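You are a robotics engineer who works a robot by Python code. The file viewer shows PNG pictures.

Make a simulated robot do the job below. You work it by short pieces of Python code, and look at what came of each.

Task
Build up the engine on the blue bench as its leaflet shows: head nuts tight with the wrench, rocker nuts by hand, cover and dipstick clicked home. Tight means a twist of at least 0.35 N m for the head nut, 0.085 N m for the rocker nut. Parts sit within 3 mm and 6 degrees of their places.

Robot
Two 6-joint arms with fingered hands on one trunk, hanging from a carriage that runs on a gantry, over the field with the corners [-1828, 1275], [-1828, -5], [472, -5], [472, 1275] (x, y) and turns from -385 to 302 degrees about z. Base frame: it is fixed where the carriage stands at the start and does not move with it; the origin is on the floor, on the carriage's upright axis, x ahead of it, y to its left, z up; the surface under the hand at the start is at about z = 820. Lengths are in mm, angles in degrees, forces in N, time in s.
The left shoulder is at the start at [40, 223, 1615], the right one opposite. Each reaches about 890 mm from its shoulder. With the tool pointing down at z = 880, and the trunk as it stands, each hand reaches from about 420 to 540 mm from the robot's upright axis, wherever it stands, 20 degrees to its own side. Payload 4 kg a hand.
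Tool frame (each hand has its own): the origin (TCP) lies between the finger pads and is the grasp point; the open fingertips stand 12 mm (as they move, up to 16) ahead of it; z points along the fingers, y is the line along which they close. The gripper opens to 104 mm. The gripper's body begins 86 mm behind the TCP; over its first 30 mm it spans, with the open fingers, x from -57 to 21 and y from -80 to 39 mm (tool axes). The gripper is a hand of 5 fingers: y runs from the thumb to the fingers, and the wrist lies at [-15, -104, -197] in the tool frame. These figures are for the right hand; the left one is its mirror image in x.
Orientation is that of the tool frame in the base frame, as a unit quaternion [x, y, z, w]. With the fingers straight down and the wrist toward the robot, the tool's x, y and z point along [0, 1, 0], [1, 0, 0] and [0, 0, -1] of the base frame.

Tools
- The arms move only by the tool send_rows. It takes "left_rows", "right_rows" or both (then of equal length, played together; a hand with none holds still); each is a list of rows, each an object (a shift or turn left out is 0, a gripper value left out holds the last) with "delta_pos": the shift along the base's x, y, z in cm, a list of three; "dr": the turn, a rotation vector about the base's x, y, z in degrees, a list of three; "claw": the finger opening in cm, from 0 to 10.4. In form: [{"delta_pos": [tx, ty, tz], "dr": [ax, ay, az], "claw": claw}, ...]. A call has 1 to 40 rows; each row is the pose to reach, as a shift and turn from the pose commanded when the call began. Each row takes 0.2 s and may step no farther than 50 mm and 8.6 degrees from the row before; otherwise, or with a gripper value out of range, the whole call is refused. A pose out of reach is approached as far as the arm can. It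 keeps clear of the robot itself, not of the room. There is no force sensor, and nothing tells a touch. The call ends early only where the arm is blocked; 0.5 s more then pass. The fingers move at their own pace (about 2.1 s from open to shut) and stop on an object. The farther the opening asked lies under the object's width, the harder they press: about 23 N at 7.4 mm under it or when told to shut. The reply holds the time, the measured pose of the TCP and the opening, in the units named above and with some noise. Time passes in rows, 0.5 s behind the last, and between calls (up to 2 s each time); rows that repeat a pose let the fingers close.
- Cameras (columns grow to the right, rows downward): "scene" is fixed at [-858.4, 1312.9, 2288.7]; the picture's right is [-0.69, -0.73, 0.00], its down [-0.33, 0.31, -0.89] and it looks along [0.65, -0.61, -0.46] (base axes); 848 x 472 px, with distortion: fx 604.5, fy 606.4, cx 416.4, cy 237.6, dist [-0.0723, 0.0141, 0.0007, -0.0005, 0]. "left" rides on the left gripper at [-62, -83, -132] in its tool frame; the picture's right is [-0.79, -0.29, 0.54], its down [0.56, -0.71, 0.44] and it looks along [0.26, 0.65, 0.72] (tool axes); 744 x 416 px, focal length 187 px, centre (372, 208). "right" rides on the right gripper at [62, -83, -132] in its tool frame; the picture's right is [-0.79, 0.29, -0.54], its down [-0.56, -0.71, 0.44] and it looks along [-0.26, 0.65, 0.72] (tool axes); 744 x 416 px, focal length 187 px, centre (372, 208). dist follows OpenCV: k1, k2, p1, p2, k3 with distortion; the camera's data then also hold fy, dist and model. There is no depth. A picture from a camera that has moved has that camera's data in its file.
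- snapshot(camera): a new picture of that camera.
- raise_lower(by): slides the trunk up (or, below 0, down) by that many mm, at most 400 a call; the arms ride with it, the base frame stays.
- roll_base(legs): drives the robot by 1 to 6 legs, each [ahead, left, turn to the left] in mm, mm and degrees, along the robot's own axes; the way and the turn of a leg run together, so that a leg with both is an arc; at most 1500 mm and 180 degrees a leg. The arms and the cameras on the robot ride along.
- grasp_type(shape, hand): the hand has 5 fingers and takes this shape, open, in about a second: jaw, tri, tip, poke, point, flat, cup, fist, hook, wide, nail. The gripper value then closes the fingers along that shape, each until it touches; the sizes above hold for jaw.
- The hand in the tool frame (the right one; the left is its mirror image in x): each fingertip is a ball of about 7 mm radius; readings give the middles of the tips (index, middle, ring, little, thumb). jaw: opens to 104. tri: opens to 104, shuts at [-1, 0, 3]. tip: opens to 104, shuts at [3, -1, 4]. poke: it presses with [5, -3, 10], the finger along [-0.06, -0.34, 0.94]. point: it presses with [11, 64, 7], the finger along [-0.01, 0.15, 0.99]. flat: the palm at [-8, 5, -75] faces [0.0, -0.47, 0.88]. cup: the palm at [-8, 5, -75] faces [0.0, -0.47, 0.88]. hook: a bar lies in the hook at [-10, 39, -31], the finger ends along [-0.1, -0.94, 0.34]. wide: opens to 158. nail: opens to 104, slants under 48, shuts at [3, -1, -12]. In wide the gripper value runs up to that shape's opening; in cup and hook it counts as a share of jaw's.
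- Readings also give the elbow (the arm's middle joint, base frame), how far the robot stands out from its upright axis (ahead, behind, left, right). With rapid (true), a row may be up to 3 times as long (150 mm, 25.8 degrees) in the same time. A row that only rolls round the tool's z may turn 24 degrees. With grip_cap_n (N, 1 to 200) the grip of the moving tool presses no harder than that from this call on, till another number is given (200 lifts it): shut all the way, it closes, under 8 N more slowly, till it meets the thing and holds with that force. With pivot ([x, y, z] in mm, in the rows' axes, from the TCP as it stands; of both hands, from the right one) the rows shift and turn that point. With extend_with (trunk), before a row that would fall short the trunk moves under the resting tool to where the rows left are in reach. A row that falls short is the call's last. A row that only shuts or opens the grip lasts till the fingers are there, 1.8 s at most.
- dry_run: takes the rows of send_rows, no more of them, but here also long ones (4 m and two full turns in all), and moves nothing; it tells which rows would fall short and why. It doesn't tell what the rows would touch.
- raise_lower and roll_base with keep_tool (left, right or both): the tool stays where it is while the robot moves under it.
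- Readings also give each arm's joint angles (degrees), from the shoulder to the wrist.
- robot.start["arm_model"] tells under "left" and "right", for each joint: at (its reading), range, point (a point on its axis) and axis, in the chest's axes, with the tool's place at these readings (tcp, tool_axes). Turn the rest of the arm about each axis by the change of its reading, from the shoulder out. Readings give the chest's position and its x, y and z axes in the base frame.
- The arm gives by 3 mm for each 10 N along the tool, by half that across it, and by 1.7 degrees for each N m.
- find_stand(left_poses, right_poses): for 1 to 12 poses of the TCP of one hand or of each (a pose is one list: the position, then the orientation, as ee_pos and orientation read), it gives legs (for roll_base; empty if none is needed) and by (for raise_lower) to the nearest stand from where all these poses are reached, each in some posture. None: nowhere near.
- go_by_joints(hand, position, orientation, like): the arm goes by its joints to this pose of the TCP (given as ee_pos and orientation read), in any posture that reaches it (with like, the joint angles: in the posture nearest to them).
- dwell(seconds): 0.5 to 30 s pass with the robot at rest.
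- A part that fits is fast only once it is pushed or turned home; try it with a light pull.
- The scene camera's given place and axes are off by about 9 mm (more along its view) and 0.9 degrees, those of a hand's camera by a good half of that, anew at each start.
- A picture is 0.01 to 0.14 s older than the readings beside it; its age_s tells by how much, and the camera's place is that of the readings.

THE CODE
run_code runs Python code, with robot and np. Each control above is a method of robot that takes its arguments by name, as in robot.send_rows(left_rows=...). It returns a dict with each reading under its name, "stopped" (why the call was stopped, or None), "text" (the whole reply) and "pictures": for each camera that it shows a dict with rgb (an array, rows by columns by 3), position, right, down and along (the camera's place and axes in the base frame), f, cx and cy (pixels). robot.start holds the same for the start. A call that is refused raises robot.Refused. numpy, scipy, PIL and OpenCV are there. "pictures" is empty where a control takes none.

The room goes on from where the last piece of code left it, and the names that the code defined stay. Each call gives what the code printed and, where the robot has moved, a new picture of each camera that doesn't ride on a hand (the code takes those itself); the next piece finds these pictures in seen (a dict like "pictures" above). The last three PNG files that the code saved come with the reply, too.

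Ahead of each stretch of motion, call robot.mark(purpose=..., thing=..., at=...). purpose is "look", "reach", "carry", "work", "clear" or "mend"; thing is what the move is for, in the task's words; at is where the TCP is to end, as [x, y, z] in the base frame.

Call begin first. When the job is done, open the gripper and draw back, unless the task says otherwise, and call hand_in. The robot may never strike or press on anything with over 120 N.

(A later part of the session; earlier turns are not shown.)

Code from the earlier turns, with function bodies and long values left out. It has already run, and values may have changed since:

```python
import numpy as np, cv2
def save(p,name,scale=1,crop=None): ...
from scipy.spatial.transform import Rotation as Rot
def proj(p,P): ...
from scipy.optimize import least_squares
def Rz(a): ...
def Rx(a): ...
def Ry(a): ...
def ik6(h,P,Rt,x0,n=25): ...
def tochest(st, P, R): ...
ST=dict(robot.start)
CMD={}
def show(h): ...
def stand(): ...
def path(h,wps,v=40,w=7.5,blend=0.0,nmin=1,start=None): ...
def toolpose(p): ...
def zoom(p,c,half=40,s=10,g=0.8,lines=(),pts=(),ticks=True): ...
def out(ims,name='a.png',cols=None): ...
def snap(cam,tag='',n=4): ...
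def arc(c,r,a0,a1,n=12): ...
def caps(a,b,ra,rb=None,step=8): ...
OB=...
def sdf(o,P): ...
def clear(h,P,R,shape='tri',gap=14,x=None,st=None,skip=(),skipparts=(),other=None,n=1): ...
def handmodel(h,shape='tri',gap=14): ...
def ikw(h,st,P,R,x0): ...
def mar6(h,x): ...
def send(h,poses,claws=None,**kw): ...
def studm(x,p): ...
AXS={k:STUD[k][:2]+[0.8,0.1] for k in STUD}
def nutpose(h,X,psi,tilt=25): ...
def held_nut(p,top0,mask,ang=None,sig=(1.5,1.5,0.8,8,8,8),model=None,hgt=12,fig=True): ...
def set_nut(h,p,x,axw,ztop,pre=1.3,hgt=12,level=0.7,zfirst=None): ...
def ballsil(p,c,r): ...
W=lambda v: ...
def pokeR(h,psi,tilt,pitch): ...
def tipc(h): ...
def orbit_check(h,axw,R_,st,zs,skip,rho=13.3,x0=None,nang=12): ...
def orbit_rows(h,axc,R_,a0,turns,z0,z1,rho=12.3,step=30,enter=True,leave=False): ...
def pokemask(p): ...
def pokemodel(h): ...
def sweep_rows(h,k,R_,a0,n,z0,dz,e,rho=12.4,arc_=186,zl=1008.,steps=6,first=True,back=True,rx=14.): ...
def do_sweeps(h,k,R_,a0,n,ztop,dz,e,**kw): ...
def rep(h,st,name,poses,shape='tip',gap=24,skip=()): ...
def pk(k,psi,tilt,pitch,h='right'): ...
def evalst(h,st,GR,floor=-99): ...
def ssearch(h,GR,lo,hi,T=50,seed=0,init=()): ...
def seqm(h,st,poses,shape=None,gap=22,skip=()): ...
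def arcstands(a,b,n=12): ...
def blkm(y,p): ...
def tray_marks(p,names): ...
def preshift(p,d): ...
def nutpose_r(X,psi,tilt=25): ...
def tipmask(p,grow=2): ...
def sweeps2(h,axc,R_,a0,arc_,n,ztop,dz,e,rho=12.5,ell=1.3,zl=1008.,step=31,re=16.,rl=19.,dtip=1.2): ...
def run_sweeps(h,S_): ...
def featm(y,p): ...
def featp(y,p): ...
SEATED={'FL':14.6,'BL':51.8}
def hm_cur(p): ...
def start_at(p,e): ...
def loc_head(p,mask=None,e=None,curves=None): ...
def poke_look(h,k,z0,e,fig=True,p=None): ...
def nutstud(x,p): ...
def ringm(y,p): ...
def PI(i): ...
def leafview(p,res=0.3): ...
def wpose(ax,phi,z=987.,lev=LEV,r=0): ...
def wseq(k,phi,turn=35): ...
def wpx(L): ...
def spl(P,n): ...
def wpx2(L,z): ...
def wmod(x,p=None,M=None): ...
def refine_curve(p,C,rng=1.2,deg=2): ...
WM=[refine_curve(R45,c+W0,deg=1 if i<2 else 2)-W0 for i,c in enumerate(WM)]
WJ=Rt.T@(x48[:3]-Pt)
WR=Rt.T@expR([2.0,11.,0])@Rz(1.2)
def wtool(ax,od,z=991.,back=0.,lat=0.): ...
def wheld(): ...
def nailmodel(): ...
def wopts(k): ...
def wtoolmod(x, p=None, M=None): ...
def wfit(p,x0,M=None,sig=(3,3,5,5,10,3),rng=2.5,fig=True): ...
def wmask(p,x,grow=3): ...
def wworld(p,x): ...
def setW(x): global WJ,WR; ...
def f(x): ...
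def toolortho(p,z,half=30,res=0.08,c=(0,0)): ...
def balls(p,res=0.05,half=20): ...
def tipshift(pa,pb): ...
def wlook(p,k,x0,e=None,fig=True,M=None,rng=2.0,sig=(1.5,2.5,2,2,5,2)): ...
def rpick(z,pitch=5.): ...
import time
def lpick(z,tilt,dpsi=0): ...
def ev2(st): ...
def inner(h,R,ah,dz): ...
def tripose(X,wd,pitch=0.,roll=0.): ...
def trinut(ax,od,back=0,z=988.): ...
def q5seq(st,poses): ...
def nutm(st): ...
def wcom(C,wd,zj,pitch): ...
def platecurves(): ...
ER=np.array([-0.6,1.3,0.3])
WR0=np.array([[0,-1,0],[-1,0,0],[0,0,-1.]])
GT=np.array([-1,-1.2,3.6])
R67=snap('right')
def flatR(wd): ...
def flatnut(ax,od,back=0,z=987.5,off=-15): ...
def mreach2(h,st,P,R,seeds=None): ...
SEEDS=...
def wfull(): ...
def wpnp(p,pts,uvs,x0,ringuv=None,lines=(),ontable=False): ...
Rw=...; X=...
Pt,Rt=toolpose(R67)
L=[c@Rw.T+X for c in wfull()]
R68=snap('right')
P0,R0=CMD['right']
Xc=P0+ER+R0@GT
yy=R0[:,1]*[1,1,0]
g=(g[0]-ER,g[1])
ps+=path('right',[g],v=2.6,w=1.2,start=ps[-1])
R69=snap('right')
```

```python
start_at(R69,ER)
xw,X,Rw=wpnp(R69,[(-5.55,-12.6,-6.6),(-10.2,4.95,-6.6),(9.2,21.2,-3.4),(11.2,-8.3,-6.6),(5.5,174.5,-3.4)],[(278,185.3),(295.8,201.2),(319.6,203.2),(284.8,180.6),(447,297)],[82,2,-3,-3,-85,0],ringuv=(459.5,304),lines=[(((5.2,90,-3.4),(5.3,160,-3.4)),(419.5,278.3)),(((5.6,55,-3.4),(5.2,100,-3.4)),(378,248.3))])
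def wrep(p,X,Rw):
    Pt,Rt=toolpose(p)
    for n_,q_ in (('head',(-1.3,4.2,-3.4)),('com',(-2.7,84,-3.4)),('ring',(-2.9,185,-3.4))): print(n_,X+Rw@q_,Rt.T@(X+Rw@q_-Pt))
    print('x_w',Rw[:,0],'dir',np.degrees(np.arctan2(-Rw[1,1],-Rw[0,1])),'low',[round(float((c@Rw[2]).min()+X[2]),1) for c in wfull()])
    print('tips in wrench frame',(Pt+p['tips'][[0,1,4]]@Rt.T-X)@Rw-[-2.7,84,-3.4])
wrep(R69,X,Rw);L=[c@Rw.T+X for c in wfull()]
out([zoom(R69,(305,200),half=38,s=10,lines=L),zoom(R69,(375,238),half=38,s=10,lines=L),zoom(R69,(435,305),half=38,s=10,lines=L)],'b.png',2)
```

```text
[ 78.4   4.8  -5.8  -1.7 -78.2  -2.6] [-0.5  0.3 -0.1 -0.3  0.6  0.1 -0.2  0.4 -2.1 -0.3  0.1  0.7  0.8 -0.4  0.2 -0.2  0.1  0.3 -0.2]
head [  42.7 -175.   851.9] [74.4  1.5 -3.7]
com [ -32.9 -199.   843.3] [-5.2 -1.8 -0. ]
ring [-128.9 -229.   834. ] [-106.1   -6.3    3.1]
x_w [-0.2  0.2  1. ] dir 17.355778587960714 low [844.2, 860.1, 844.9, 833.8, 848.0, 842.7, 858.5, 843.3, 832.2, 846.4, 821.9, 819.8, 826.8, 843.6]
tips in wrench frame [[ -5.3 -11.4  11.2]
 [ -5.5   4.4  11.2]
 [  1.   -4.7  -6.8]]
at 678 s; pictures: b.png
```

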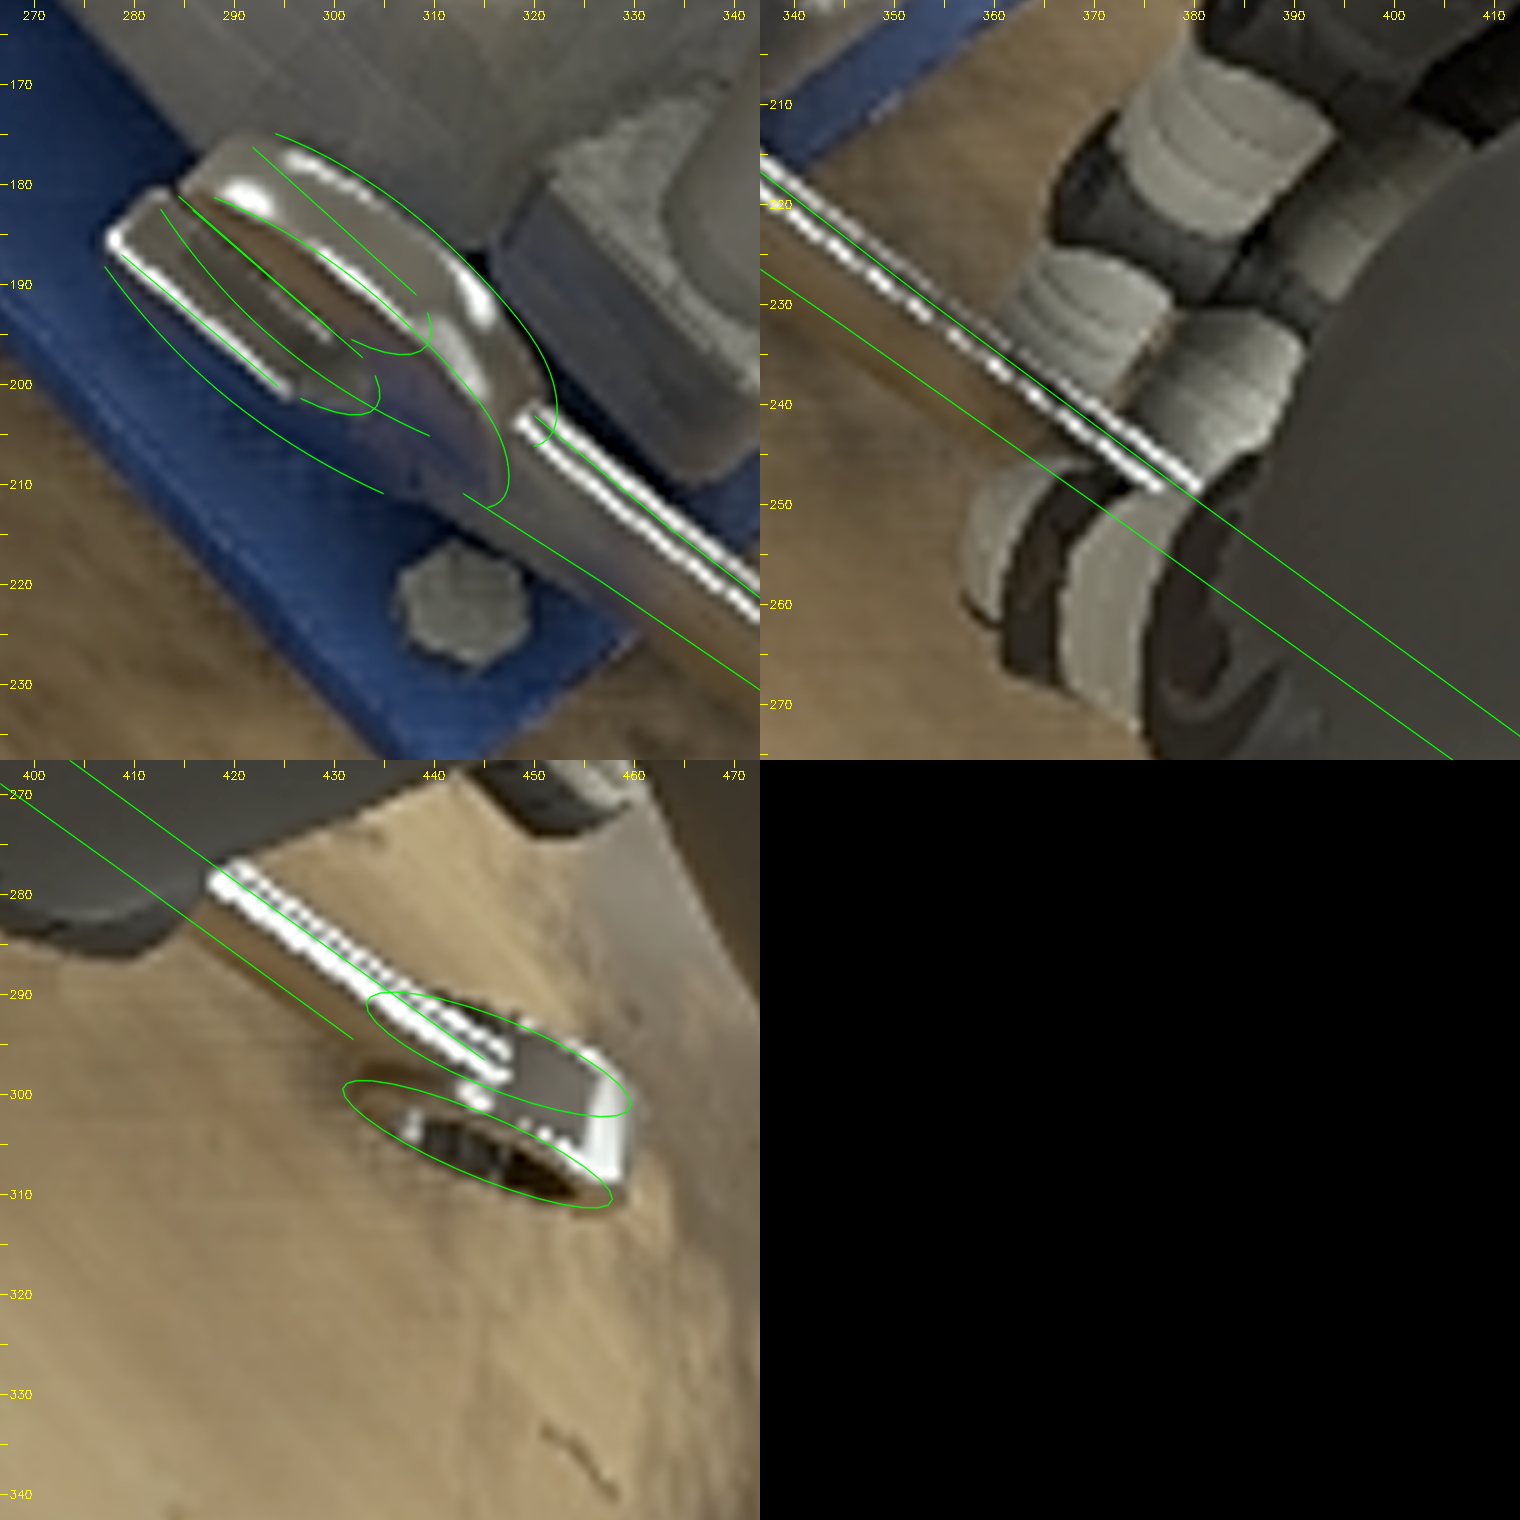

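```python
P0,R0=CMD['right']
send('right',[(P0,R0)],[0],grip_cap_n=6);print(ST['right_finger_gap'],ST['right_fingertips'])
R70=snap('right')
out([zoom(R70,(305,200),half=38,s=10),zoom(R70,(375,238),half=38,s=10),zoom(R70,(435,305),half=38,s=10)],'b.png',2)
```

```text
7.5 [[5.7, 10.9, 4.3], [-10.5, 7.0, 4.5], [-26.3, -7.6, -55.5], [-41.9, -9.9, -62.2], [-0.2, -12.8, 3.3]]
at 679 s; pictures: scene, b.png
```

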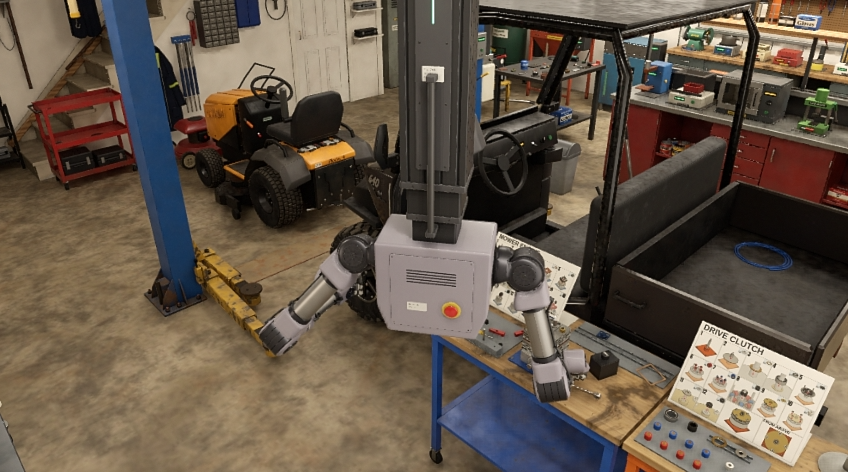

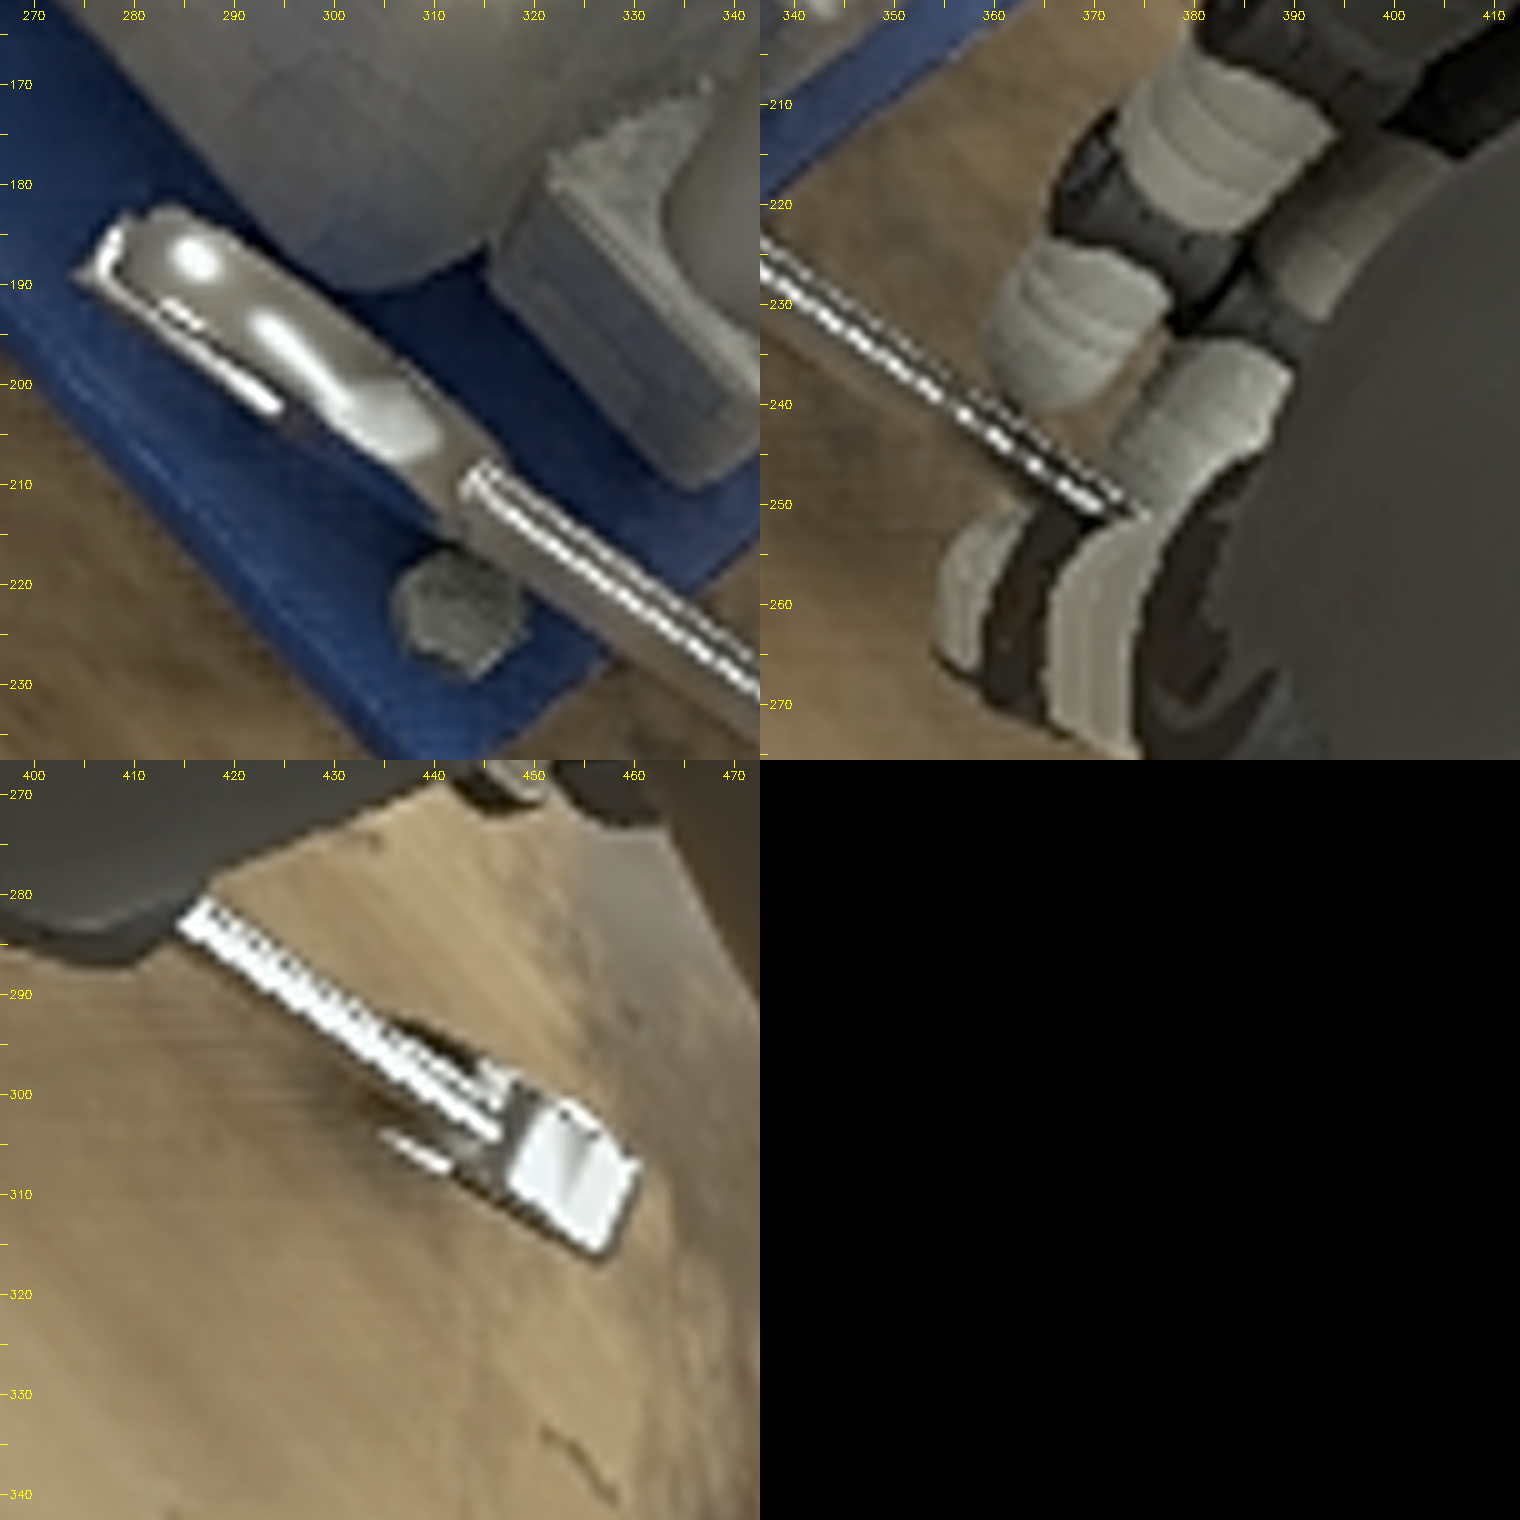

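```python
r=robot.snapshot(camera='right');print(r['text'][:1500])
R71=snap('right')
out([zoom(R71,(305,200),half=38,s=10),zoom(R71,(375,238),half=38,s=10)],'b.png',2)
```

```text
taken
at 679 s; pictures: b.png
```

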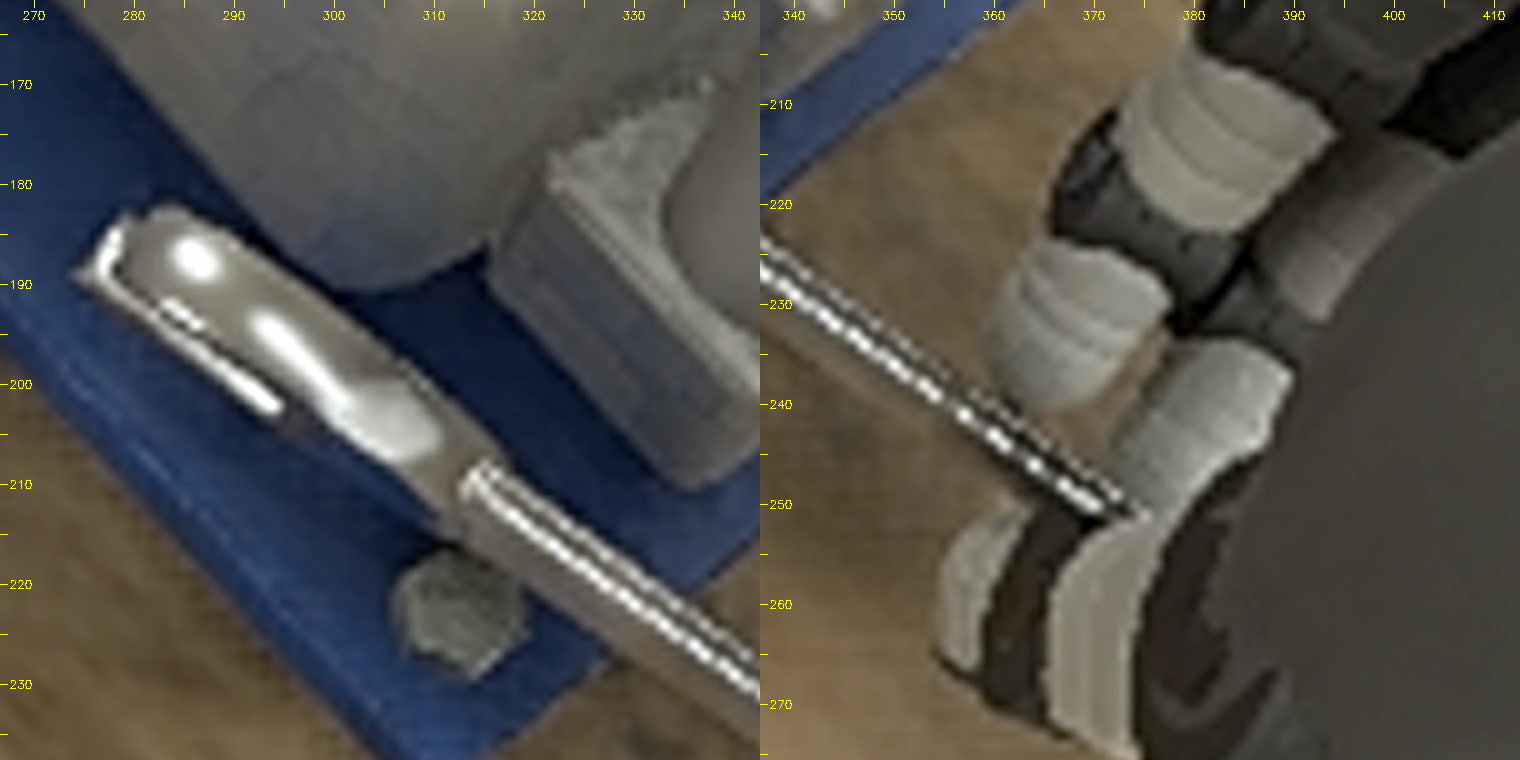

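```python
print(ST['text'][:900])
P0,R0=CMD['right']
r=send('right',[(P0,R0)]*3,[0]*3);print(ST['t'],ST['right_finger_gap'],ST['right_fingertips'])
R71=snap('right')
out([zoom(R71,(305,200),half=38,s=10),zoom(R71,(375,238),half=38,s=10)],'b.png',2)
```

```text
t: 678.8
left_ee_pos: [634.6, 197.2, 1095.5]
left_orientation: [0.954, 0.239, -0.009, 0.179]
left_finger_gap: 0.0
left_shape: poke
left_fingertips: [[-6.0, -0.3, 2.3], [9.5, -3.9, -47.3], [26.0, -7.7, -55.6], [41.9, -9.7, -61.5], [-5.1, -3.3, -41.3]]
left_joint angles: [-24.5, 41.0, 0.0, 123.2, 23.2, -35.7, 23.2]
left_elbow: [436.6, 640.6, 1245.5]
right_ee_pos: [-27.8, -199.9, 843.0]
right_orientation: [0.985, 0.172, 0.032, 0.009]
right_finger_gap: 7.5
right_shape: tri
right_fingertips: [[5.7, 10.9, 4.3], [-10.5, 7.0, 4.5], [-26.3, -7.6, -55.5], [-41.9, -9.9, -62.2], [-0.2, -12.8, 3.3]]
right_joint angles: [-13.5, 17.1, 0.0, 81.6, 7.9, -30.4, 20.4]
right_elbow: [-175.8, 173.6, 1166.4]
right joints allow a turn about the tool's z of: [170.0, -130.0]
trunk travel left (down, up): [-666.0, 134.0]
robot x, y, heading: [94.9, 348.7, -55.0]
stands out: [471.0, 109.0, 527.0, 481.0]
chest positi
680.0 4.4 [[6.1, 8.4, 3.2], [-9.7, 6.0, 4.5], [-26.9, -6.4, -65.4], [-42.9, -9.0, -70.2], [0.6, -9.2, 2.4]]
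at 680 s; pictures: scene, b.png
```

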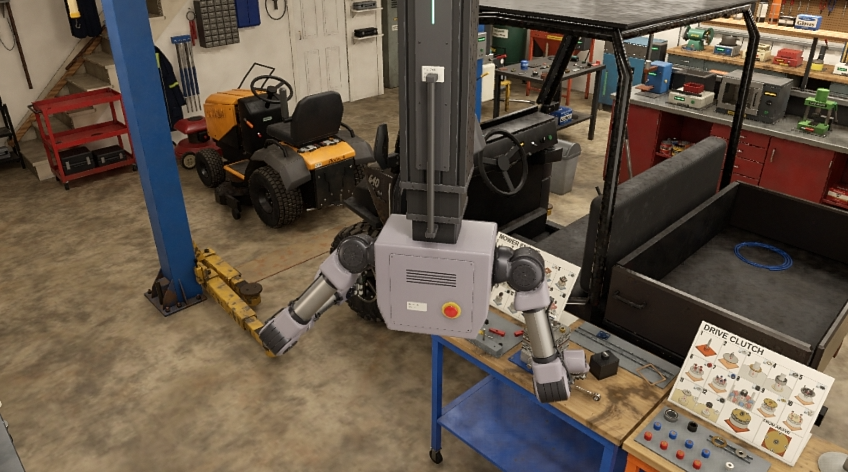

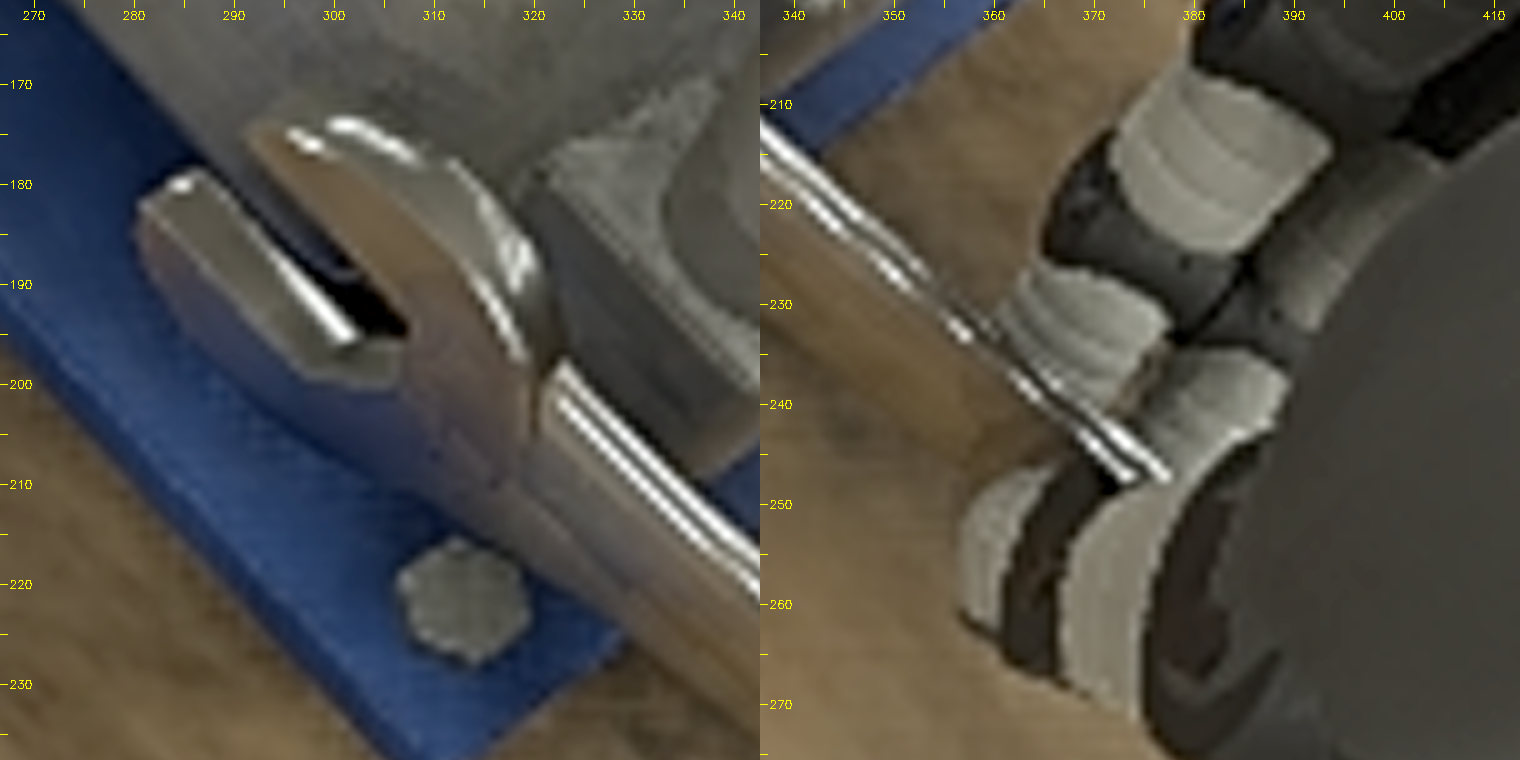

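```python
start_at(R71,ER)
out([zoom(R71,(435,305),half=38,s=10)],'a.png')
xw,X,Rw=wpnp(R71,[(-5.55,-12.6,-6.8),(-10.2,4.95,-6.8),(9.2,21.2,-3.4),(11.2,-8.3,-6.8),(-10.2,4.95,0),(-5.55,-12.6,0)],[(280.8,182),(297,198.3),(323,199.5),(291.3,174.7),(302.3,195),(286.8,178.5)],[78,4,0,-2,-90,-3],lines=[(((5.6,55,-3.4),(5.2,100,-3.4)),(375.5,247.5))])
wrep(R71,X,Rw);L=[c@Rw.T+X for c in wfull()]
out([zoom(R71,(305,200),half=38,s=10,lines=L),zoom(R71,(375,238),half=38,s=10,lines=L),zoom(R71,(435,305),half=38,s=10,lines=L)],'b.png',2)
```

```text
[ 78.   10.7  -3.   -1.9 -90.9  -7.2] [ 0.4  0.3 -0.1  0.9  0.  -0.2 -0.1  0.1 -0.4 -0.4  0.1 -0.6 -0.  -0.   0.4 -0.2  0.  -0.  -0.3]
head [  44.5 -179.9  850. ] [74.3  6.7 -1.6]
com [ -32.9 -197.4  841. ] [-4.8 -3.3  2.4]
ring [-130.9 -219.5  831.1] [-104.9  -16.     5.8]
x_w [-0.1 -0.   1. ] dir 12.712679225199464 low [841.3, 857.6, 842.0, 830.6, 845.1, 841.3, 857.6, 842.0, 830.6, 845.1, 817.6, 817.6, 823.7, 841.0]
tips in wrench frame [[ -1.1 -12.3  10.3]
 [ -1.9   3.7   9.9]
 [ -0.3  -4.6  -6.5]]
at 680 s; pictures: a.png, b.png
```

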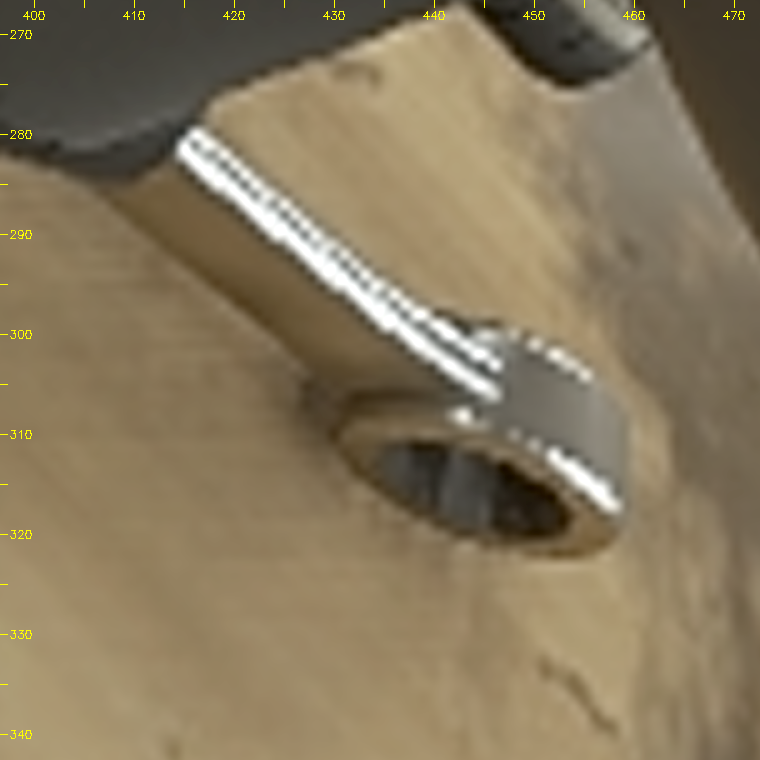

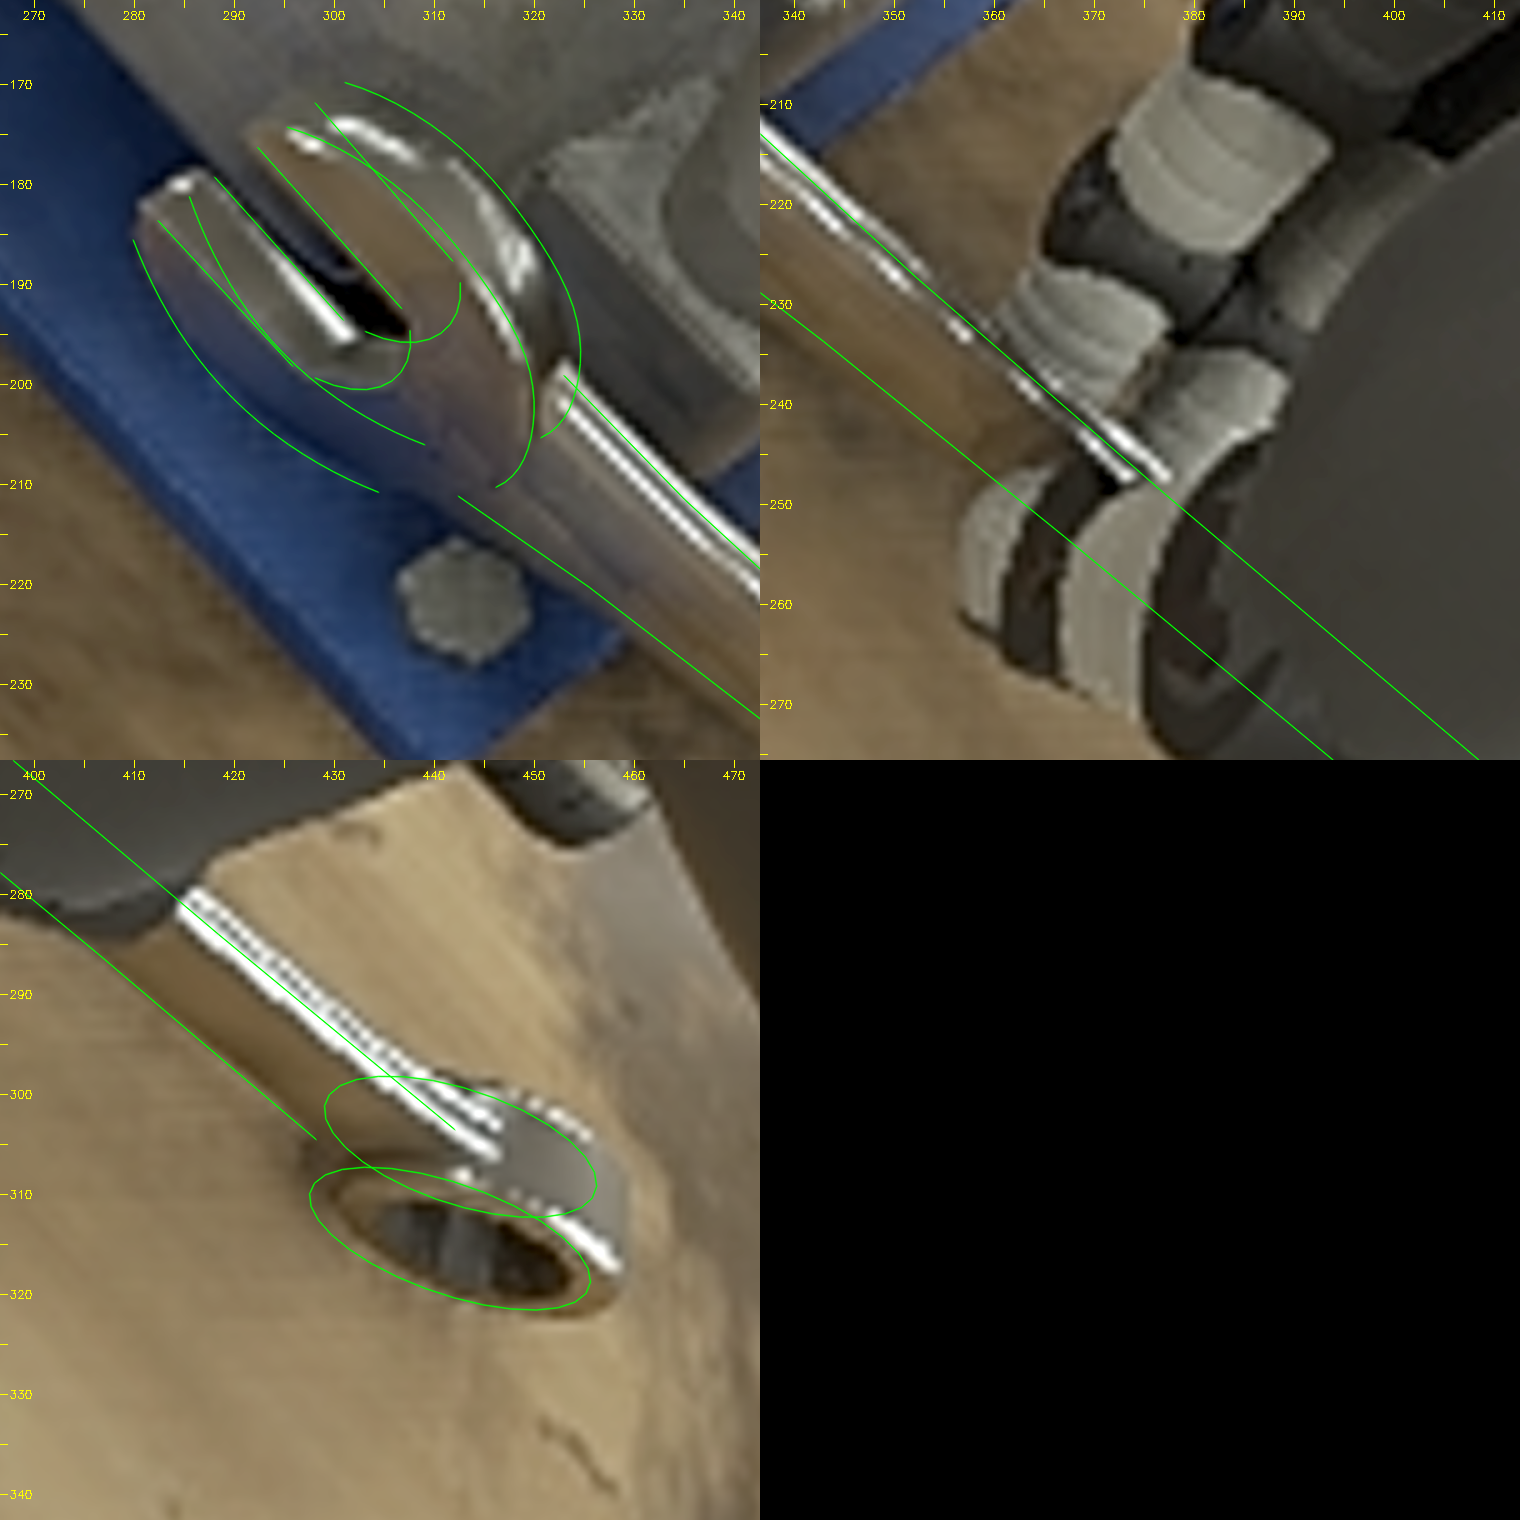

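```python
TH=6.3
WM1=[c.copy() for c in WM];WM=[c*[-1,1,1] for c in WM1]
OD=-105.0;uo=np.array([np.cos(np.radians(OD)),np.sin(np.radians(OD)),0]);no=np.array([-uo[1],uo[0],0])
Pt,Rt=toolpose(R71);WR0=np.array([[0,-1,0],[0,0,-1],[1,0,0.]])
R2=Rt.T@Rw@Ry(180);J2=Rt.T@(X+Rw@[0,0,-6.55]-Pt)
e_=Rot.from_matrix(WR0.T@R2).as_euler('ZXY',degrees=True);xw=np.r_[J2,e_[1],e_[2],e_[0]];print(xw)
def wheld():
    A=np.vstack([caps((2.5,20,-3),(3,165,-3),7,7),[[3,185,-3,13],[13,3,-3,6],[-12,9,-3,6],[10,-7,-3,4],[-14,-2,-3,4],[3,15,-3,7]]])
    return np.c_[WJ+A[:,:3]@WR.T,A[:,3]]
setW(xw);TM=handmodel('right','tri',4)
def HWm(): return (np.vstack([TM[0],wheld()]),np.r_[TM[1],['held']*len(wheld())])
SEATED['FR']=16.2;SEATED['BR']=42.5
def wseq2(k,od,turn=25): return [wtool(AXS[k],od,back=24)]+[wtool(AXS[k],od-d) for d in (0,turn)]
def wm2(st,k,od):
    ps=wseq2(k,od);m,x=mreach2('right',st,*ps[1],SEEDS[:1]+SEEDS[5:]+SEEDS[1:5])
    if m<-3: return m,x
    for P,R in ps:
        x_,e=ik6('right',*tochest(st,P,R),x,25);m=min(m,min(mar6('right',x_),abs(x_[4])-12,(x_[2]-20)/2) if e<0.5 else -5)
    return m,x
for k in AXS:
    for i in range(-4,2):
        od=SEATED[k]+30+60*i
        c=min(clear('right',P,R,HWm(),skip=('nut'+k,'stud'+k),skipparts=('held',)) for P,R in wseq2(k,od));c2=min(clear('right',P,R,HWm(),skip=('nut'+k,'stud'+k,'head','plat')) for P,R in wseq2(k,od))
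        if c[0]>0 and c2[0]>0:
            m,x=wm2(stand(),k,od);print(k,round(od,1),'handle',round((od+195)%360),c,c2[0],'m',round(m),x.round())
```

```text
[78.8  4.2 -3.1  7.2 -0.6 -1.9]
FL -196.2 handle 359 (41.7, 'head', 'indextip') 24.0 m -5 [  3. -17.  85. 122.  52.  47.]
FL -136.2 handle 59 (40.6, 'head', 'index') 27.3 m -5 [ -16.   11.   92. -135.   29.  -52.]
FR -133.8 handle 61 (16.6, 'head', 'indextip') 12.9 m 0 [-27.  11. 111.  36. -36. 138.]
FR -73.8 handle 121 (39.5, 'head', 'index') 23.9 m 31 [ -5.  39.  81.  93. -81.  73.]
FR -13.8 handle 181 (31.6, 'tube', 'index') 24.8 m -10 [  52.   19.    5.   23. -106.   -1.]
BL 77.5 handle 272 (18.0, 'head', 'indextip') 5.2 m -23 [ 56.  -7.   3. -40. -82. -48.]
BL 137.5 handle 332 (26.3, 'head', 'indextip') 9.5 m -5 [ 46. -10.  22. 115.  67.  91.]
BR -47.5 handle 148 (12.7, 'head', 'indextip') 7.9 m -9 [  56.   36.    2. -136.   89. -172.]
BR 12.5 handle 208 (24.1, 'block', 'index') 13.5 m -24 [  58.   13.    2.    0. -103.  -21.]
BR 72.5 handle 268 (12.8, 'head', 'index') 5.7 m -19 [ 43.  -0.  27. -36. -97. -57.]
at 680 s; pictures: none, as the robot has not moved
```

```python
for P,R in wseq2('BL',-162.5): print(P.round(),clear('right',P,R,HWm(),skip=('nutBL','studBL'),skipparts=('held',),n=3))
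S_,lab=TM;P,R=wtool(AXS['BL'],-162.5);W_=P+S_[:,:3]@R.T;d=sdf(OB['head'],W_)-S_[:,3]
for i in np.argsort(d)[:6]: print(lab[i],S_[i].round(),W_[i].round(),d[i].round(1))
def ssearch2(items,lo,hi,T=25,seed=0):
    rng=np.random.default_rng(seed);lo=np.array(lo,float);hi=np.array(hi,float);res=[];t0=time.time()
    while time.time()-t0<T:
        s_=rng.uniform(lo,hi) if time.time()-t0<T*0.5 else np.clip(sorted(res,key=lambda r:-r[0])[rng.integers(3)][1]+rng.normal(size=4)*(hi-lo)*0.05,lo,hi)
        ms=[];xs=[]
        for k,od in items:
            m,x=wm2(tuple(s_),k,od);ms.append(m);xs.append(x.round().astype(int).tolist())
            if m<-3: break
        res.append((min(ms)-(len(items)-len(ms))*20,s_,np.round(ms),xs))
    res.sort(key=lambda r:-r[0])
    for r in res[:2]: print(items,round(r[0],1),r[1].round(),r[2],r[3])
    return res
lo=[-500,0,-200,1250];hi=[472,450,20,1620]
ra=ssearch2([('BR',-47.5),('FR',-73.8)],lo,hi,T=20)
rb=ssearch2([('BL',137.5)],lo,hi,T=20)
rc=ssearch2([('BL',-162.5),('FL',-136.2)],lo,hi,T=20)
```

```text
[ 254. -224.  985.] [(14.2, 'head', 'index'), (20.7, 'block', 'index'), (27.2, 'nutFL', 'palm')]
[ 232. -231.  985.] [(-7.6, 'head', 'index'), (8.0, 'studFL', 'index'), (10.5, 'nutFL', 'palm')]
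[ 243. -263.  985.] [(25.0, 'head', 'palm'), (29.6, 'block', 'index'), (31.9, 'nutFL', 'palm')]
index [ 11.  30. -66.  11.] [ 181. -185.  958.] -7.6
index [ 12.  29. -76.  12.] [ 176. -177.  959.] -2.7
index [ 11.  31. -57.  11.] [ 187. -192.  956.] -1.6
palm [  7.  22. -82.  17.] [ 177. -169.  965.] 0.5
index [ 10.  33. -48.  10.] [ 193. -200.  955.] 4.8
palm [  6.  12. -89.  18.] [ 175. -162.  976.] 5.9
[('BR', -47.5), ('FR', -73.8)] 24.7 [  -5.  191.  -42. 1537.] [26. 25.] [[-7, 34, 78, 86, -89, 60], [-34, 29, 106, 83, -56, 81]]
[('BR', -47.5), ('FR', -73.8)] 24.2 [  13.  172.  -43. 1561.] [26. 24.] [[-8, 32, 75, 84, -89, 55], [-34, 26, 101, 83, -57, 75]]
[('BL', 137.5)] 30.9 [ 472.  273.  -38. 1510.] [31.] [[-35, 25, 92, -35, -66, -75]]
[('BL', 137.5)] 30.7 [ 472.  278.  -41. 1499.] [31.] [[-32, 25, 93, -35, -67, -79]]
[('BL', -162.5), ('FL', -136.2)] 16.6 [ -81.  216.    1. 1489.] [17. 17.] [[-26, 21, 114, 147, 72, 72], [-41, 14, 122, 143, 48, 57]]
[('BL', -162.5), ('FL', -136.2)] 16.5 [-105.  214.    2. 1506.] [18. 17.] [[-23, 20, 108, 146, 71, 72], [-37, 13, 117, 143, 47, 57]]
at 680 s; pictures: none, as the robot has not moved
```

```python
SEEDS0=list(SEEDS);SEEDS=[np.array([-35,25,92,-35,-66,-75.])]+SEEDS0
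def wm2(st,k,od,seeds=None):
    ps=wseq2(k,od);m,x=mreach2('right',st,*ps[1],seeds or SD)
    if m<-3: return m,x
    for P,R in ps:
        x_,e=ik6('right',*tochest(st,P,R),x,25);m=min(m,min(mar6('right',x_),abs(x_[4])-12,(x_[2]-20)/2) if e<0.5 else -5)
    return m,x
SD=[SEEDS[0]]
rb=ssearch2([('BL',137.5),('FL',163.8)],[100,50,-90,1350],[465,450,10,1620],T=25)
SB=tuple(rb[0][1])
for k,od in (('BL',137.5),('FL',163.8)):
    m,x=wm2(SB,k,od)
    for P,R in wseq2(k,od):
        x=ikw('right',SB,P,R,x);print(k,x.round(),clear('right',P,R,HWm(),x=x,st=SB,skip=('nut'+k,'stud'+k),skipparts=('held',),n=2))
```

```text
[('BL', 137.5), ('FL', 163.8)] 27.4 [ 430.  356.  -50. 1415.] [27. 27.] [[-9, 21, 95, -31, -73, -106], [-38, 24, 115, -35, -53, -109]]
[('BL', 137.5), ('FL', 163.8)] 27.3 [ 448.  354.  -53. 1403.] [28. 27.] [[-8, 21, 96, -31, -73, -110], [-38, 26, 117, -32, -53, -112]]
BL [  -4.   19.   91.  -33.  -73. -108.] [(60.0, 'head', 'indextip'), (64.8, 'block', 'index')]
BL [  -9.   21.   95.  -31.  -73. -106.] [(40.9, 'head', 'indextip'), (48.9, 'block', 'index')]
BL [  9.  20.  75. -33. -87. -94.] [(26.3, 'head', 'indextip'), (37.8, 'block', 'index')]
FL [ -34.   19.  114.  -35.  -54. -115.] [(61.9, 'rods', 'palm'), (64.8, 'block', 'index')]
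FL [ -38.   24.  115.  -35.  -53. -109.] [(45.0, 'head', 'index'), (45.1, 'block', 'index')]
FL [ -19.   16.  106.  -37.  -75. -106.] [(41.7, 'head', 'indextip'), (49.2, 'block', 'index')]
at 680 s; pictures: none, as the robot has not moved
```

```python
z0=stand()[3]
rb=ssearch2([('BL',137.5),('FL',163.8)],[300,150,-70,z0],[465,450,-10,z0+0.01],T=10);SB=tuple(rb[0][1])
robot.mark(purpose='carry',thing='wrench to the head nut',at=[255,-320,990])
P0,R0=CMD['right']
send('right',[(P0+d,R0) for d in ([0,0,0],[0,0,3],[-1,1.5,9],[-4,4,18],[-6,6,24])],[0]*5,grip_cap_n=15);show('right');print(ST['right_fingertips'])
R72=snap('right')
WMF=WM[:5]+[WM[5],WM[6]]
xw=wfit(R72,xw,M=WM[:5],rng=2.5,sig=(2,2,3,2,4,3))
out([zoom(R72,(305,200),half=38,s=10),zoom(R72,(375,238),half=38,s=10),zoom(R72,(435,305),half=38,s=10)],'b.png',2)
```

```text
[('BL', 137.5), ('FL', 163.8)] 24.7 [ 357.  338.  -35. 1494.] [25. 25.] [[-18, 22, 86, -33, -73, -85], [-41, 16, 101, -51, -52, -87]]
[('BL', 137.5), ('FL', 163.8)] 24.7 [ 379.  333.  -38. 1494.] [25. 25.] [[-17, 21, 86, -35, -71, -87], [-41, 16, 101, -51, -49, -88]]
right t 681.4 P [ -33.8 -192.   866.7] err [-1.   2.1 -0.7] rerr [-0.2  0.   0.4] psi -70.2 tilt 3.8 gap 2.7 q [-17.   19.1  88.4   7.8 -33.8  23.1]
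[[6.1, 8.4, 3.2], [-10.5, 5.1, 2.9], [-26.6, -3.7, -65.9], [-42.5, -7.3, -70.6], [0.6, -9.2, 2.4]]
fit [78.38  5.29 -2.66  7.31  1.26 -1.34] sd [0.11 0.93 1.44 0.47 0.53 1.23] med [0.17]
at 681 s; pictures: scene, a.png, b.png
```

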